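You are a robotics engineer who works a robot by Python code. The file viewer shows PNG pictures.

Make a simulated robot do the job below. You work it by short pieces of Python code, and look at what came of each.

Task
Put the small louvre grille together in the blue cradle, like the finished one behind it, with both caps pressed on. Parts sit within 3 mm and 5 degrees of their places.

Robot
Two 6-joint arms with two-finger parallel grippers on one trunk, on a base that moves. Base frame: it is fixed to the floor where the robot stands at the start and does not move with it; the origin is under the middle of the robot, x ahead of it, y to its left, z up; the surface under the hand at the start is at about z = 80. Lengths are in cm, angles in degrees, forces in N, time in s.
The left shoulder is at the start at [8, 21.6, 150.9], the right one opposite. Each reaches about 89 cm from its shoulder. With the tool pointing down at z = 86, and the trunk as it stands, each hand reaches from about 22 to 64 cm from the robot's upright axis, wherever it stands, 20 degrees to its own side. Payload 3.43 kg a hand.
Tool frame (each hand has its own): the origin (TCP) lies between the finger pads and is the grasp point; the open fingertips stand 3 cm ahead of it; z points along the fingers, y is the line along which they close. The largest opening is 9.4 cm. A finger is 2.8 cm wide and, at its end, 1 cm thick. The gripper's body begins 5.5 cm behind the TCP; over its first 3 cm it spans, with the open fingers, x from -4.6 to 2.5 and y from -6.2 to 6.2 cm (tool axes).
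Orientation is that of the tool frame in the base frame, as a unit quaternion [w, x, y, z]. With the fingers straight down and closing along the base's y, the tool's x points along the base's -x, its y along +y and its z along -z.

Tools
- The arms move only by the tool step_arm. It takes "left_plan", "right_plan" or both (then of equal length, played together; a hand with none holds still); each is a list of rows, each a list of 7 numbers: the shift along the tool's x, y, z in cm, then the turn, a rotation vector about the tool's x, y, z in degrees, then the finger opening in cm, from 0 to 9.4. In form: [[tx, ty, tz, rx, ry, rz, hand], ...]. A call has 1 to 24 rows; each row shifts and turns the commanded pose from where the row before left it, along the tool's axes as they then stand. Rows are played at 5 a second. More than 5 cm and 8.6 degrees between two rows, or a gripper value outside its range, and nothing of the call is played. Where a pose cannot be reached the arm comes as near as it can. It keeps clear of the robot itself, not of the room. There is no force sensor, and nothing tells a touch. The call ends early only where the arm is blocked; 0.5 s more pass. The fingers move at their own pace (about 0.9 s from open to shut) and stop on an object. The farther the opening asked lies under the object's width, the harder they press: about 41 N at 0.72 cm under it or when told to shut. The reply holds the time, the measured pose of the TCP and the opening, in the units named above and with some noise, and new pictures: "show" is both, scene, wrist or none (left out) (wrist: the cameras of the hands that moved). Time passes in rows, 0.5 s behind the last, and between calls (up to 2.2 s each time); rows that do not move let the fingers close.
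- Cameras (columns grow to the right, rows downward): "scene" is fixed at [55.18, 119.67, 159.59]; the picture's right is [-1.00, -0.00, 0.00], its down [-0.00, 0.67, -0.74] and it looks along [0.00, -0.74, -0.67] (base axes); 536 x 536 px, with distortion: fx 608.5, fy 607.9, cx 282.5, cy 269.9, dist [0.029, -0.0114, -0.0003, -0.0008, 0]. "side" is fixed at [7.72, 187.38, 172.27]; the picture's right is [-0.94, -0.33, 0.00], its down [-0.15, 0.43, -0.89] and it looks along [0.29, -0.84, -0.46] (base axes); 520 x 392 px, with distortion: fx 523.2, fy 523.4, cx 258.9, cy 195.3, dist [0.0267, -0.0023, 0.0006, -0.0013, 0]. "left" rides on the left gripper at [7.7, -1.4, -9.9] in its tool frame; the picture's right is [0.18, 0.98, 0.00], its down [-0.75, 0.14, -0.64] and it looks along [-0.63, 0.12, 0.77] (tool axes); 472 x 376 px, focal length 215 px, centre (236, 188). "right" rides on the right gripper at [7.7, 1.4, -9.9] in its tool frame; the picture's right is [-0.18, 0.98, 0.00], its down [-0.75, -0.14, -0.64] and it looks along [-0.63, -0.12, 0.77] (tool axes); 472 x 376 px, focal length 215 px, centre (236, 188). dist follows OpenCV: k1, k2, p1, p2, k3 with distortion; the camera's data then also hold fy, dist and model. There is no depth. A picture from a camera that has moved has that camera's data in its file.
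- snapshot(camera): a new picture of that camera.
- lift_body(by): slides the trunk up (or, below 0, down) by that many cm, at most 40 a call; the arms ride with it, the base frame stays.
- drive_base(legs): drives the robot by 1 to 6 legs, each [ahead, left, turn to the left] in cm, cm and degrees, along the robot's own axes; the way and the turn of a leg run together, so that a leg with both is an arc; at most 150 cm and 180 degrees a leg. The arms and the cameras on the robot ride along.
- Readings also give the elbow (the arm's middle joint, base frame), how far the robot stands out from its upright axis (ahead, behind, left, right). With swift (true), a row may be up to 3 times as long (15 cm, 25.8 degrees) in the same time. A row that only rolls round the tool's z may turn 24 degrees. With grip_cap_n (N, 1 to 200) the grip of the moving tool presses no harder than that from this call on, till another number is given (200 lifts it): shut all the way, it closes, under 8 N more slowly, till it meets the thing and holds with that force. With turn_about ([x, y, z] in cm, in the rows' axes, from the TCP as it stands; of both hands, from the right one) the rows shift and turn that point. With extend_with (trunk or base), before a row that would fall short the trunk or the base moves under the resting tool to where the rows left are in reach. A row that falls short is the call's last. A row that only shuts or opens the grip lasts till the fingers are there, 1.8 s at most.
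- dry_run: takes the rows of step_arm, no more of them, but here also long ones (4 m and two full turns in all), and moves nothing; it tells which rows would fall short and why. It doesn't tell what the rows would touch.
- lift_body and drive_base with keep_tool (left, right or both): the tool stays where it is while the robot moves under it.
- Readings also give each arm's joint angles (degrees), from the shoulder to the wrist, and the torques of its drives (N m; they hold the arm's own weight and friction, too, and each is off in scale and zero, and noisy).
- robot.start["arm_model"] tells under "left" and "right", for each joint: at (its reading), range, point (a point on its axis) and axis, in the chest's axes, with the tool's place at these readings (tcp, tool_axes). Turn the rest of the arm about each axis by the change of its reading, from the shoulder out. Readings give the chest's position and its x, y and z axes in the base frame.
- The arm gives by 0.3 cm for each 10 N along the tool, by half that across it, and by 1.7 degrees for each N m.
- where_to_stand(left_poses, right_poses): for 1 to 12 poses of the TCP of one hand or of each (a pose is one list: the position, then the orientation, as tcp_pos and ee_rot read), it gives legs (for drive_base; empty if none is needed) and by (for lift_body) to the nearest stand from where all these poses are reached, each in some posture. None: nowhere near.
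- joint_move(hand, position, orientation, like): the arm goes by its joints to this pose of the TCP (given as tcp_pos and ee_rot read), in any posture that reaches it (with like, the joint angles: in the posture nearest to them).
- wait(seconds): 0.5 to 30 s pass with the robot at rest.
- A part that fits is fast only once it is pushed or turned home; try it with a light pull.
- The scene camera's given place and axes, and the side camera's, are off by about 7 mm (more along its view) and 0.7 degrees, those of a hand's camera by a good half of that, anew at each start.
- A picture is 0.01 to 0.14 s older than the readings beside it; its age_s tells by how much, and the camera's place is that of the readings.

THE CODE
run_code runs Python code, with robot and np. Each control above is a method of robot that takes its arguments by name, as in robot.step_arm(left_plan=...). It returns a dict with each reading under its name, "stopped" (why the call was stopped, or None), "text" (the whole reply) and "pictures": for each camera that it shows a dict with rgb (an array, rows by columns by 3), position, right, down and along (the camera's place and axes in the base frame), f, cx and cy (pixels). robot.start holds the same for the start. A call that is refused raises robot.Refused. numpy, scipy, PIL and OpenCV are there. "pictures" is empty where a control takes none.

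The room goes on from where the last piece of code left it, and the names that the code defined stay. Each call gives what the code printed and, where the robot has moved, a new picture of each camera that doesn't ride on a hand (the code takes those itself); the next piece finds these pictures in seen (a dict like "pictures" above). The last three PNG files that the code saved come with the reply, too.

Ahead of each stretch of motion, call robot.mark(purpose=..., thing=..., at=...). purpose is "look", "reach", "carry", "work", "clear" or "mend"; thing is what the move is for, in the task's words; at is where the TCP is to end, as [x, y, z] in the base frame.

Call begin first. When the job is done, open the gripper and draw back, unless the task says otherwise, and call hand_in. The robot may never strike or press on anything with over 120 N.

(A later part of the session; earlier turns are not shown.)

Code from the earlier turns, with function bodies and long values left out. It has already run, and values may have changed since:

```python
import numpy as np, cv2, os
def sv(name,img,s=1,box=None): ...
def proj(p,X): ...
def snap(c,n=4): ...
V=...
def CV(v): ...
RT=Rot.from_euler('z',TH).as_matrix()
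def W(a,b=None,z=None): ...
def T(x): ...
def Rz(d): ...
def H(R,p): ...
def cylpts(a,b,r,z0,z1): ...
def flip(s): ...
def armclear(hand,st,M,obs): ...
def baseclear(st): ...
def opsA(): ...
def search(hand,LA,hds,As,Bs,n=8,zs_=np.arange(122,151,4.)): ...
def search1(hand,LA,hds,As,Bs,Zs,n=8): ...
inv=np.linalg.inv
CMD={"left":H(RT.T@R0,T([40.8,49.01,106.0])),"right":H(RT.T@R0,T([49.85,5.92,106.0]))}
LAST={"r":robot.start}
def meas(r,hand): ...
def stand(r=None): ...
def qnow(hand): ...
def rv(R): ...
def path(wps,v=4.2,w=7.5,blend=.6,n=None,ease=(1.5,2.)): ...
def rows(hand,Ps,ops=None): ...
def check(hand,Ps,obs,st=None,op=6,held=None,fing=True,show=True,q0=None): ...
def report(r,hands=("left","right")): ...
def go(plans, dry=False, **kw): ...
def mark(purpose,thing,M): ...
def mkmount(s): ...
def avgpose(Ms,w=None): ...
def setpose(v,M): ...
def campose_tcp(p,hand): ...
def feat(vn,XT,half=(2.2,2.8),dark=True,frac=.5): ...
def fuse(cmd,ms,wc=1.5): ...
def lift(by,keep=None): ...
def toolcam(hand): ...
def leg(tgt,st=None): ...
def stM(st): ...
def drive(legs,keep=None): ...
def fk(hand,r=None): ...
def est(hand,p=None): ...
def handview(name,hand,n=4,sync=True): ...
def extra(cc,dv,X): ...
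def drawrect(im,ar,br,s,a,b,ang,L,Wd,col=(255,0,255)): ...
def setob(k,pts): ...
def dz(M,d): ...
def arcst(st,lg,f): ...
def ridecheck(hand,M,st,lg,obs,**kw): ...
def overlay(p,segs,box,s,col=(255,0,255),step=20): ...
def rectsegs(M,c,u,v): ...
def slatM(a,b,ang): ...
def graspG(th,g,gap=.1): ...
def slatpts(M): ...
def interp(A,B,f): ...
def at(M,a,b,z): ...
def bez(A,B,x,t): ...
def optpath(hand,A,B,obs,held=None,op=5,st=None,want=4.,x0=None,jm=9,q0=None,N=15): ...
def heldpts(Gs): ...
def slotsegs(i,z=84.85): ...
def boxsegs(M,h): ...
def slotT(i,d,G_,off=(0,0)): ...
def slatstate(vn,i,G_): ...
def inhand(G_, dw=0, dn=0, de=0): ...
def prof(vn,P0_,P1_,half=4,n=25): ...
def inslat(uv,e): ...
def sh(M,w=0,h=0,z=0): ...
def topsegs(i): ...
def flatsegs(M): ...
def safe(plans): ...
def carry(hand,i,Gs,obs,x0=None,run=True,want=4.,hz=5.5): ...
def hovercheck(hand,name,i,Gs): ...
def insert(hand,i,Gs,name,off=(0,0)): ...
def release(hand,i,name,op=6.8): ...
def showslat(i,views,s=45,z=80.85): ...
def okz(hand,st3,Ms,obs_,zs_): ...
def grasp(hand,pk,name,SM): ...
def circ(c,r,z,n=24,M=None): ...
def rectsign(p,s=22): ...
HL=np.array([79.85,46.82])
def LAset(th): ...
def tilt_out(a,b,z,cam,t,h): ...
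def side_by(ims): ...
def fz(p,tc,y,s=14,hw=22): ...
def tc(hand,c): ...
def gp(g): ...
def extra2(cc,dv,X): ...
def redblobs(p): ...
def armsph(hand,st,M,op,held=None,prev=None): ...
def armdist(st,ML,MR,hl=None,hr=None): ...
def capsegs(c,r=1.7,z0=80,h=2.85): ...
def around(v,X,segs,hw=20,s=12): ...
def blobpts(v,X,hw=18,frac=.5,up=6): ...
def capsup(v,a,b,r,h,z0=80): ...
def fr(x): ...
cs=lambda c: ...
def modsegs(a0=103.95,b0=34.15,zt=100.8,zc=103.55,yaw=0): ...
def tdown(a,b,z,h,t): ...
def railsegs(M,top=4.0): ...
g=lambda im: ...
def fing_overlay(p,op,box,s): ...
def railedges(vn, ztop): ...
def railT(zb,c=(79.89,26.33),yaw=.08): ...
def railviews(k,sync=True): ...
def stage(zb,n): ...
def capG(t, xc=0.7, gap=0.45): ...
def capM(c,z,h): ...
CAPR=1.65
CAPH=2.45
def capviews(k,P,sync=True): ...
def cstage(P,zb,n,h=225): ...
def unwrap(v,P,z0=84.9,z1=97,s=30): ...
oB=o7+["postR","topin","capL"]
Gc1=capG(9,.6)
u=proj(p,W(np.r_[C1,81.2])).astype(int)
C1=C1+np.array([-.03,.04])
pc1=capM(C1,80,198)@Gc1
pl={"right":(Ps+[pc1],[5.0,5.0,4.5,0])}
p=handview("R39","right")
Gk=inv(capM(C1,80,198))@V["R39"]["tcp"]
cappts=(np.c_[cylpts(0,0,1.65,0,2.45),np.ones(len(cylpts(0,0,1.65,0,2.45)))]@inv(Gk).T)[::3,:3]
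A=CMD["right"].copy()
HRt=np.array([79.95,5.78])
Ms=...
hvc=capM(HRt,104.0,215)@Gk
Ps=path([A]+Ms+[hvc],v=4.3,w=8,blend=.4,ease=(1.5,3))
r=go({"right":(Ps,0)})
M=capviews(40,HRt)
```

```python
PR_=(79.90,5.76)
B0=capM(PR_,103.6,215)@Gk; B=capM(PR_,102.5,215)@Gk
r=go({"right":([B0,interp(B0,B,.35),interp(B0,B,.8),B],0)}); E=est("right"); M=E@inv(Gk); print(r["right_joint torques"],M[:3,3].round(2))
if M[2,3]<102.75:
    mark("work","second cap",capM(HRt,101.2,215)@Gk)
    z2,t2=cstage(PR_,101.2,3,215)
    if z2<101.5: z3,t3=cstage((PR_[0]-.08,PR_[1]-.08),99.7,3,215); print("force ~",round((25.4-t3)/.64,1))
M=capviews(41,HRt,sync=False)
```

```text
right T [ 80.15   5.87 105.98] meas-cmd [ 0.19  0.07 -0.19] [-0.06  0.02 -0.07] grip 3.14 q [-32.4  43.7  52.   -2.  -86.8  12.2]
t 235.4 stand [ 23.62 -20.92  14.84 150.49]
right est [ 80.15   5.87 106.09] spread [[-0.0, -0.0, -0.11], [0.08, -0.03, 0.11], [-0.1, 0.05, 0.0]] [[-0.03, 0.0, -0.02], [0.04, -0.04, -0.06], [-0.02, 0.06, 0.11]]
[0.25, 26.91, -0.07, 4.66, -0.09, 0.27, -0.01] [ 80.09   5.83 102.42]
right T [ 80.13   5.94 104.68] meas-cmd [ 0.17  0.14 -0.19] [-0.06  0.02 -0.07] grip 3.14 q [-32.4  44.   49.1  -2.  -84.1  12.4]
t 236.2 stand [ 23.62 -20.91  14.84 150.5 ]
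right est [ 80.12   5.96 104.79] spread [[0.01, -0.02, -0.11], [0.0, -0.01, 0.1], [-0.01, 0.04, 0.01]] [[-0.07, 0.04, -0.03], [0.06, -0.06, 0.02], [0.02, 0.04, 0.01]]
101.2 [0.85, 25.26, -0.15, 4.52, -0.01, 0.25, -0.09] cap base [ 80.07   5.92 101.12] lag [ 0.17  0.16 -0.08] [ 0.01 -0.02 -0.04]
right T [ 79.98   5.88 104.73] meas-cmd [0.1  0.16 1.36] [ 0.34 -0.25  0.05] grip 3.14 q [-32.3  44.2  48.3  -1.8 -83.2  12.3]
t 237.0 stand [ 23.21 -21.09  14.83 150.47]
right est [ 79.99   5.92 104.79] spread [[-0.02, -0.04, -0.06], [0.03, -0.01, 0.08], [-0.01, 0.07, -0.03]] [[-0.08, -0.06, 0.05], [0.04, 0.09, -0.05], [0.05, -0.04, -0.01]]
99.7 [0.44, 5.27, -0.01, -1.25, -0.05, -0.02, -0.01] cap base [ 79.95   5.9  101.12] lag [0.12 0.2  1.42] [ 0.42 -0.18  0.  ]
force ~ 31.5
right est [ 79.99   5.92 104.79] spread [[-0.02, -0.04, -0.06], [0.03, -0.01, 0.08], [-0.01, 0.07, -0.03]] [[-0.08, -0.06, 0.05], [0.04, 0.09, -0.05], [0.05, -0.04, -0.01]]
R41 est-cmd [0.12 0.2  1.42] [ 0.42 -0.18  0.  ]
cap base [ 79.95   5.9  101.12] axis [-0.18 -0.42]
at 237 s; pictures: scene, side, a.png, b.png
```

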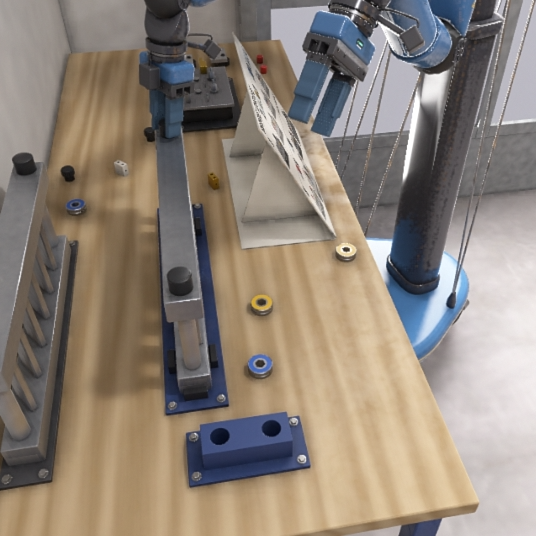

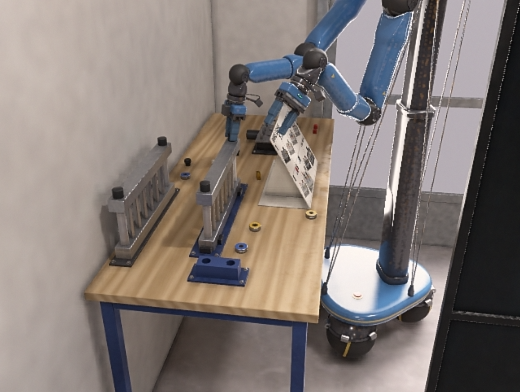

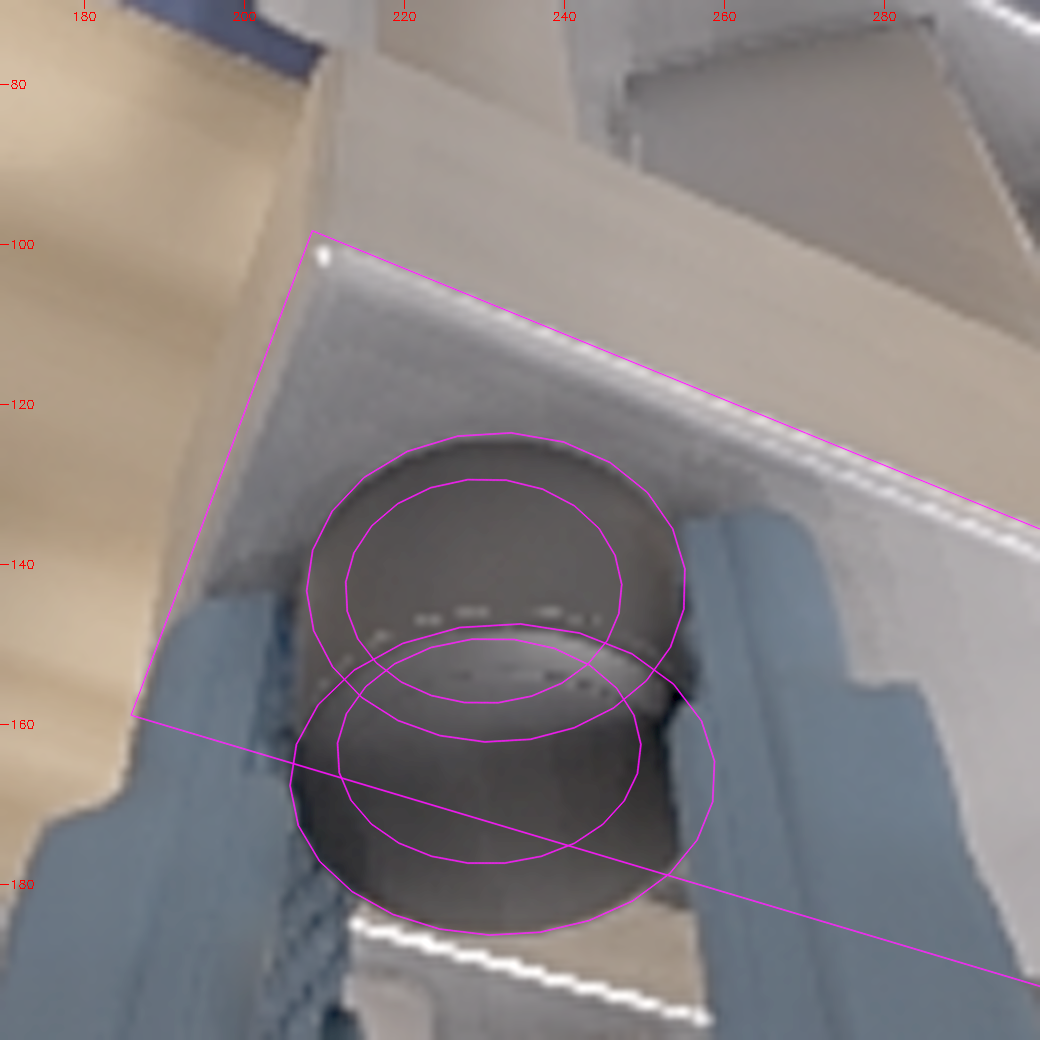

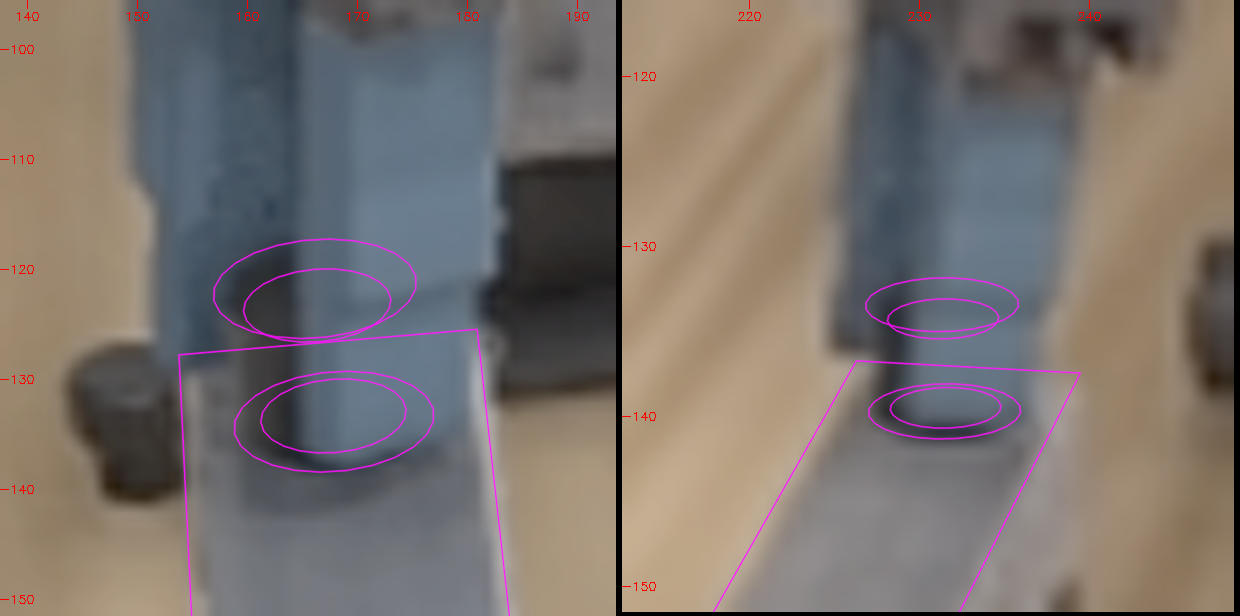

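```python
z3,t3=cstage((PR_[0]-.10,PR_[1]-.12),99.25,2,215); print("force ~",round((25.4-t3)/.64,1))
A0=capM((79.86,5.72),101.2,215)@Gk; U=dz(A0,5.5)
END=tilt_out(76,-8,116,205,22,25)
Ps=path([A0,dz(A0,2.8),U,END],v=3.0,blend=.5,ease=(1,2.5))
check("right",Ps,oB,op=5.2,show=False)
un=path([CMD["right"],A0],n=2,ease=(.3,.6))
pl={"right":(un+[A0]+Ps,[0,0]+[5.4]*(len(Ps)+1))}; safe(pl)
if abs(z3-101.12)<.35:
    mark("clear","second cap",END); r=go(pl)
    p=handview("R42","right"); pL=handview("L44","left"); V["S142"]=dict(snap("scene",8),cam="scene"); V["D142"]=dict(snap("side",8),cam="side")
    RT=H(Rz(.1),[79.9,26.33,97.15]); RB=H(Rz(.1),[79.9,26.32,80.85])
    sg=capsegs(HL,CAPR,101.15,2.45)+capsegs(HRt,CAPR,101.15,2.45)+railsegs(RT)[:4]+railsegs(RT,0)[:4]+railsegs(RB)[:4]
    sv("a.png",g(overlay(p,sg,(0,0,472,260),2.7)))
    sv("b.png",g(overlay(CV("D142"),sg+modsegs(zt=101.15,zc=103.6),(100,120,255,265),8)))
    sv("c.png",g(overlay(pL,sg,(100,20,360,240),4.5)))
```

```text
right T [ 80.03   5.92 104.73] meas-cmd [0.18 0.24 1.81] [ 0.5  -0.45  0.05] grip 3.14 q [-32.3  44.4  47.9  -1.9 -82.8  12.3]
t 237.6 stand [ 23.1  -21.29  14.83 150.49]
right est [ 80.01   5.94 104.79] spread [[0.03, -0.03, -0.06], [-0.04, 0.07, 0.04], [0.02, -0.07, 0.03]] [[-0.06, 0.02, 0.01], [0.05, -0.02, 0.01], [0.01, 0.0, -0.04]]
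99.25 [1.08, 0.09, -0.09, -2.42, 0.08, -0.31, -0.08] cap base [ 79.98   5.94 101.12] lag [0.15 0.27 1.87] [ 0.56 -0.47  0.04]
force ~ 39.5
right rows 9 clear (1.3, 'postR', 'fing', 0) joint margin 8 maxD 64.7 max dq 11
right T [ 76.05  -8.01 115.83] meas-cmd [ 0.05 -0.01 -0.17] [ 0.15 -0.03  0.26] grip 5.42 q [ -26.6   20.2  108.7   -6.3 -107.4   13.1]
t 240.8 stand [ 23.6  -21.02  14.84 150.35]
right est [ 76.08  -8.05 115.89] spread [[-0.03, 0.04, -0.06], [0.02, -0.04, 0.17], [0.0, 0.0, -0.17]] [[0.03, 0.11, -0.02], [-0.01, -0.08, 0.0], [-0.02, -0.04, 0.03]]
R42 est-cmd [ 0.08 -0.05 -0.11] [ 0.13 -0.14  0.28]
left est [ 59.6   35.51 120.1 ] spread [[-0.06, -0.01, -0.0], [0.07, -0.06, -0.03], [-0.01, 0.1, 0.04]] [[0.02, 0.08, -0.0], [-0.08, -0.07, -0.02], [0.09, -0.02, 0.03]]
L44 est-cmd [ 0.03 -0.3   0.17] [ 0.14 -0.01 -0.05]
Traceback (most recent call last):
  File "code164", line 13, in <module>
    sv("a.png",g(overlay(p,sg,(0,0,472,260),2.7)))
                 ~~~~~~~^^^^^^^^^^^^^^^^^^^^^^^^
  File "code38", line 13, in overlay
    t=np.linspace(0,1,12)[:,None]; uv=proj(p,W(np.array(A)*(1-t)+np.array(B)*t))
                                             ~^^^^^^^^^^^^^^^^^^^^^^^^^^^^^^^^^
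  File "code9", line 5, in W
    return v@RT.T
           ~^~~~~
ValueError: matmul: Input operand 1 has a mismatch in its core dimension 0, with gufunc signature (n?,k),(k,m?)->(n?,m?) (size 4 is different from 3)
at 241 s; pictures: scene, side
```

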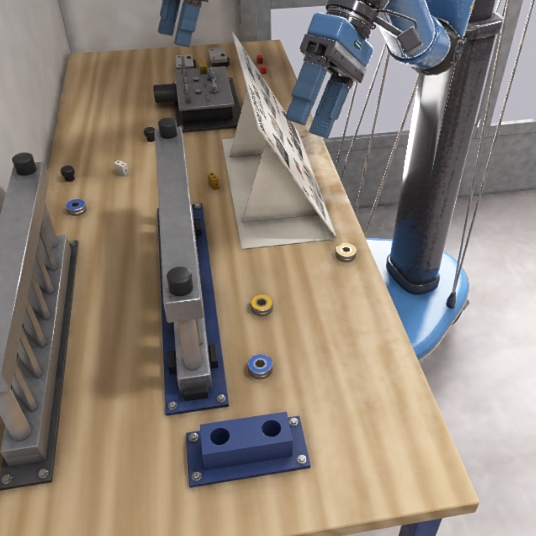

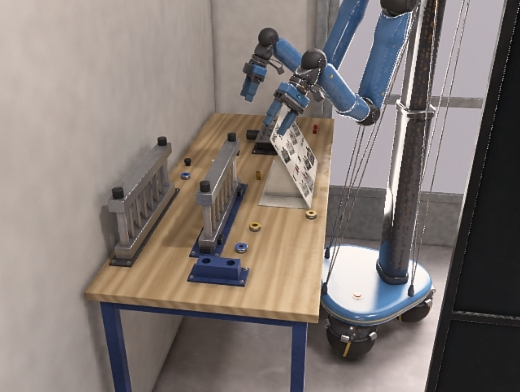

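```python
RTOP=RT.copy(); RT=Rz(10.6); print(T(W(np.array([80.,26,100]))), np.round(stand(),2))
sg=capsegs(HL,CAPR,101.15,2.45)+capsegs(HRt,CAPR,101.15,2.45)+railsegs(RTOP)[:4]+railsegs(RTOP,0)[:4]+railsegs(RB)[:4]
sv("a.png",g(overlay(CV("R42"),sg,(0,0,472,260),2.7)))
sv("b.png",g(overlay(CV("D142"),sg+modsegs(zt=101.15,zc=103.6),(100,120,255,265),8)))
sv("c.png",g(overlay(CV("L44"),sg,(100,20,360,240),4.5)))
```

```text
[ 80.  26. 100.] [ 23.6  -21.02  14.84 150.35]
at 241 s; pictures: a.png, b.png, c.png
```

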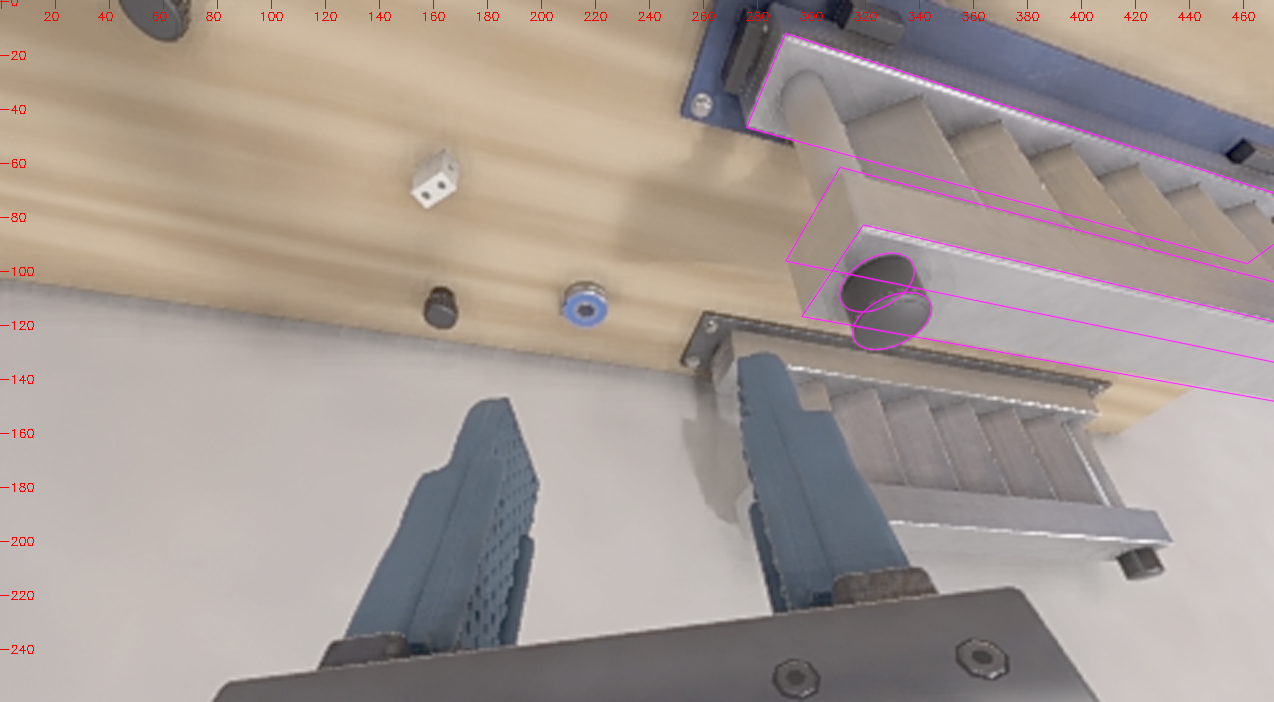

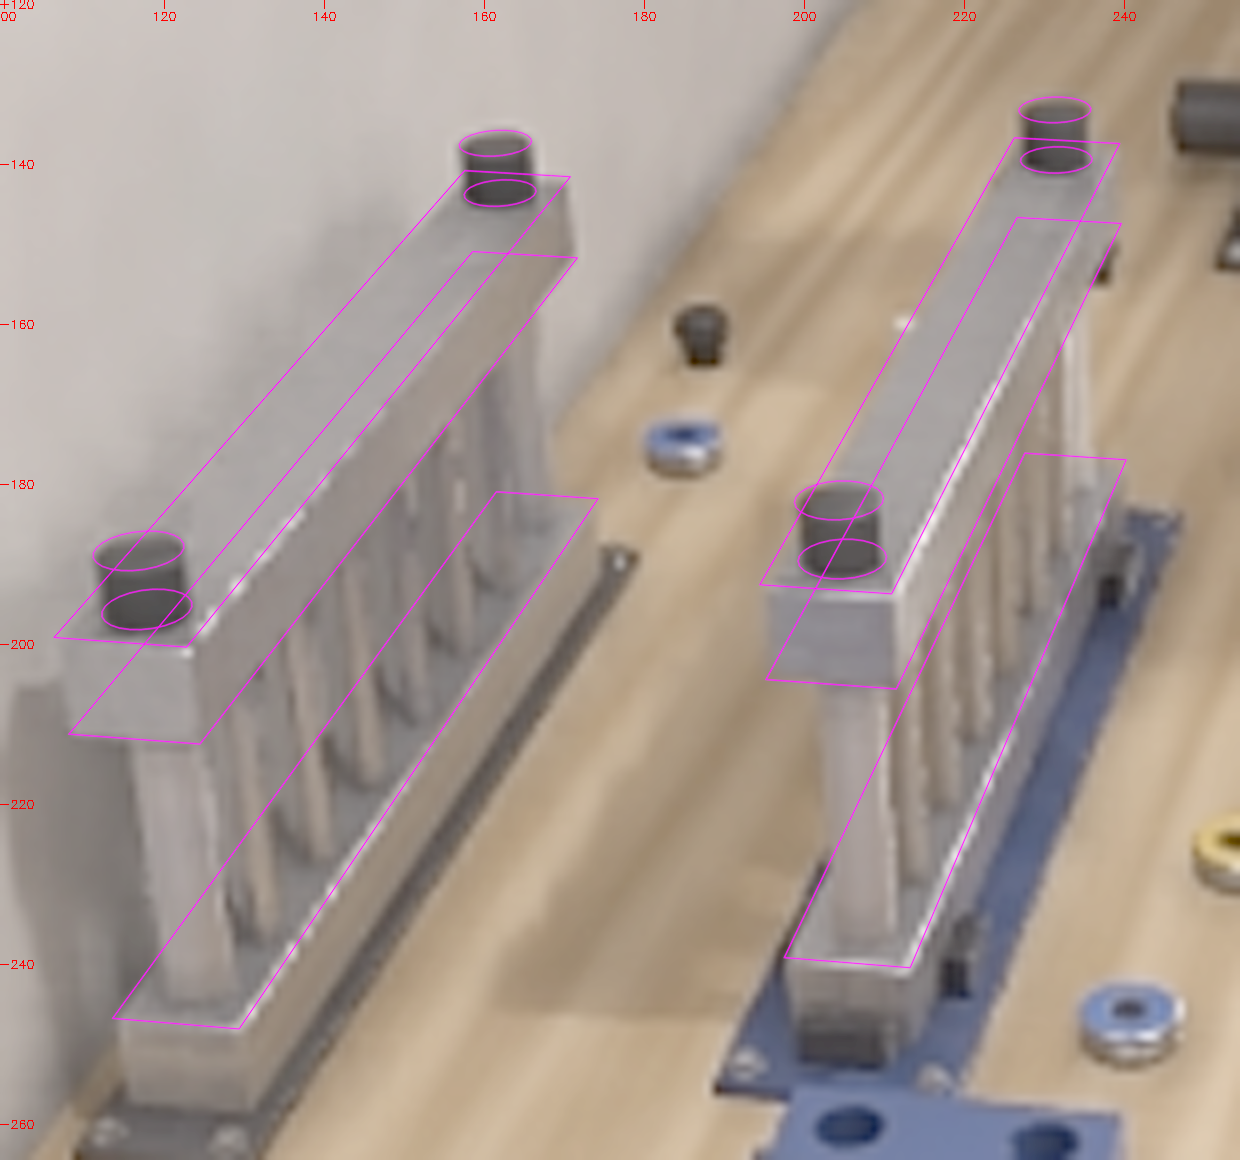

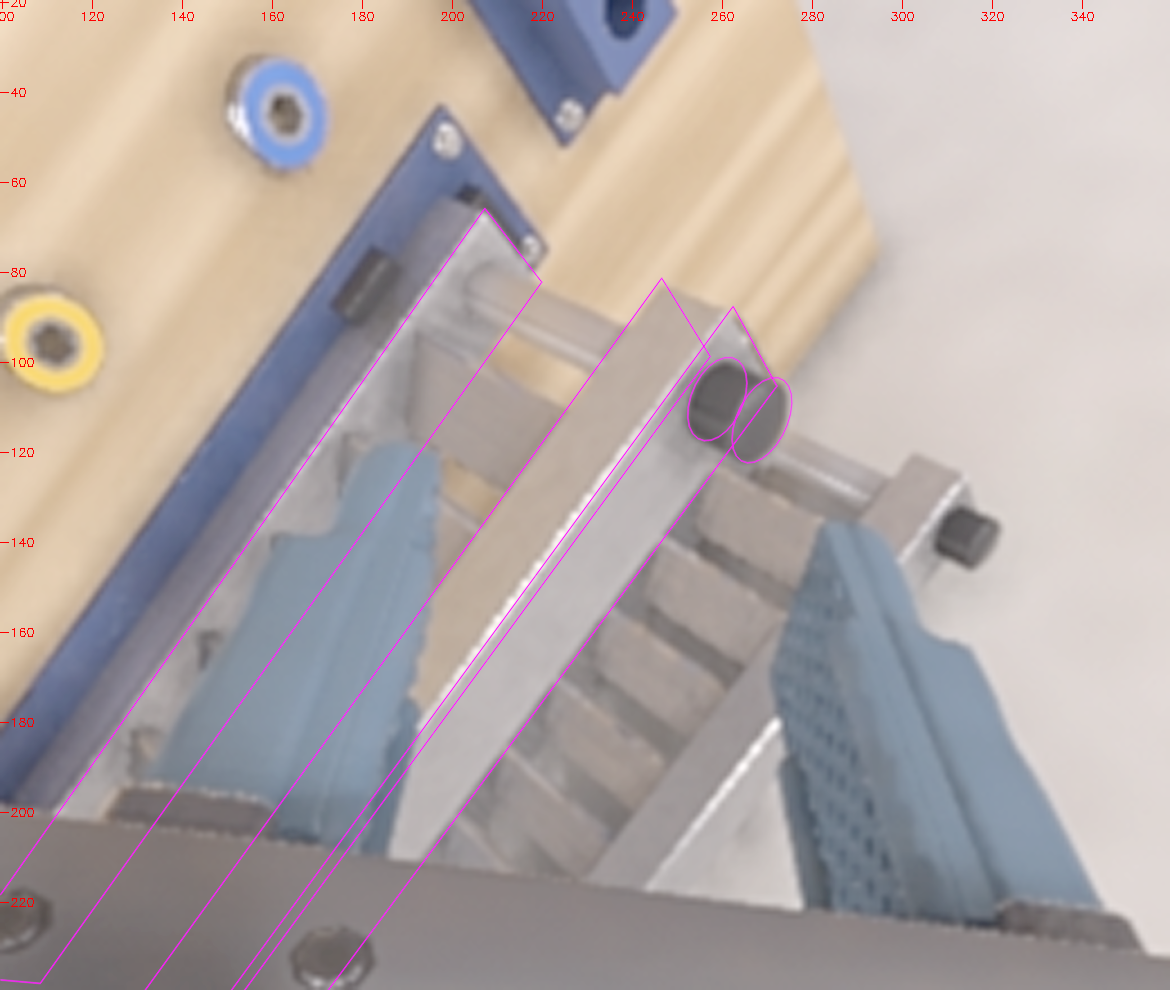

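```python
sv("a.png",side_by([cv2.resize(V[v]["rgb"].astype(np.uint8)[20:500,0:420],None,fx=1.7,fy=1.7,interpolation=cv2.INTER_CUBIC) for v in("scene","S142")]))
print(LAST["r"]["left_grip_width"],LAST["r"]["right_grip_width"])
```

```text
5.29 5.42
at 241 s; pictures: a.png
```

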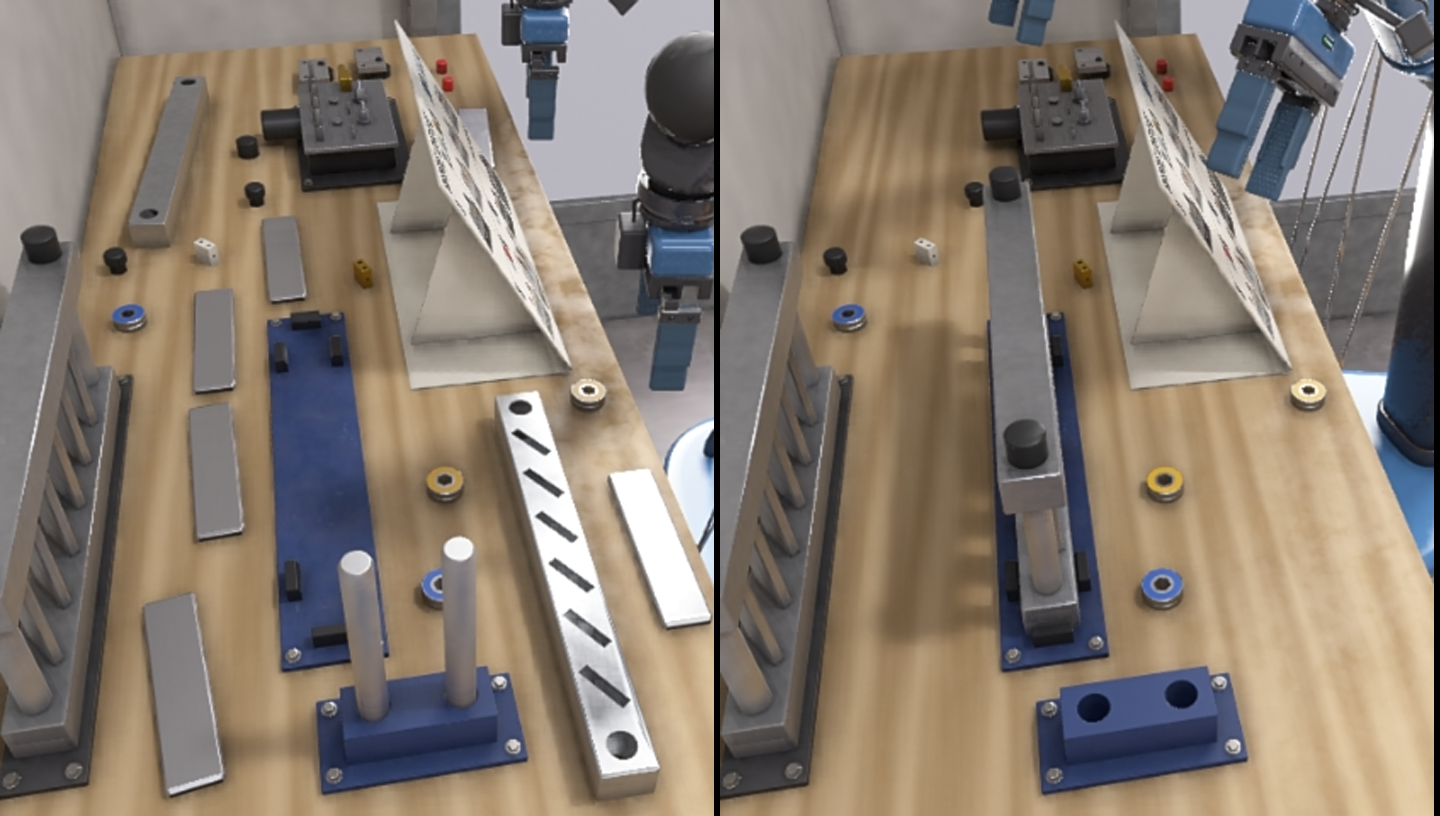

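Request:
hand_in()

```text
Handed in.
```

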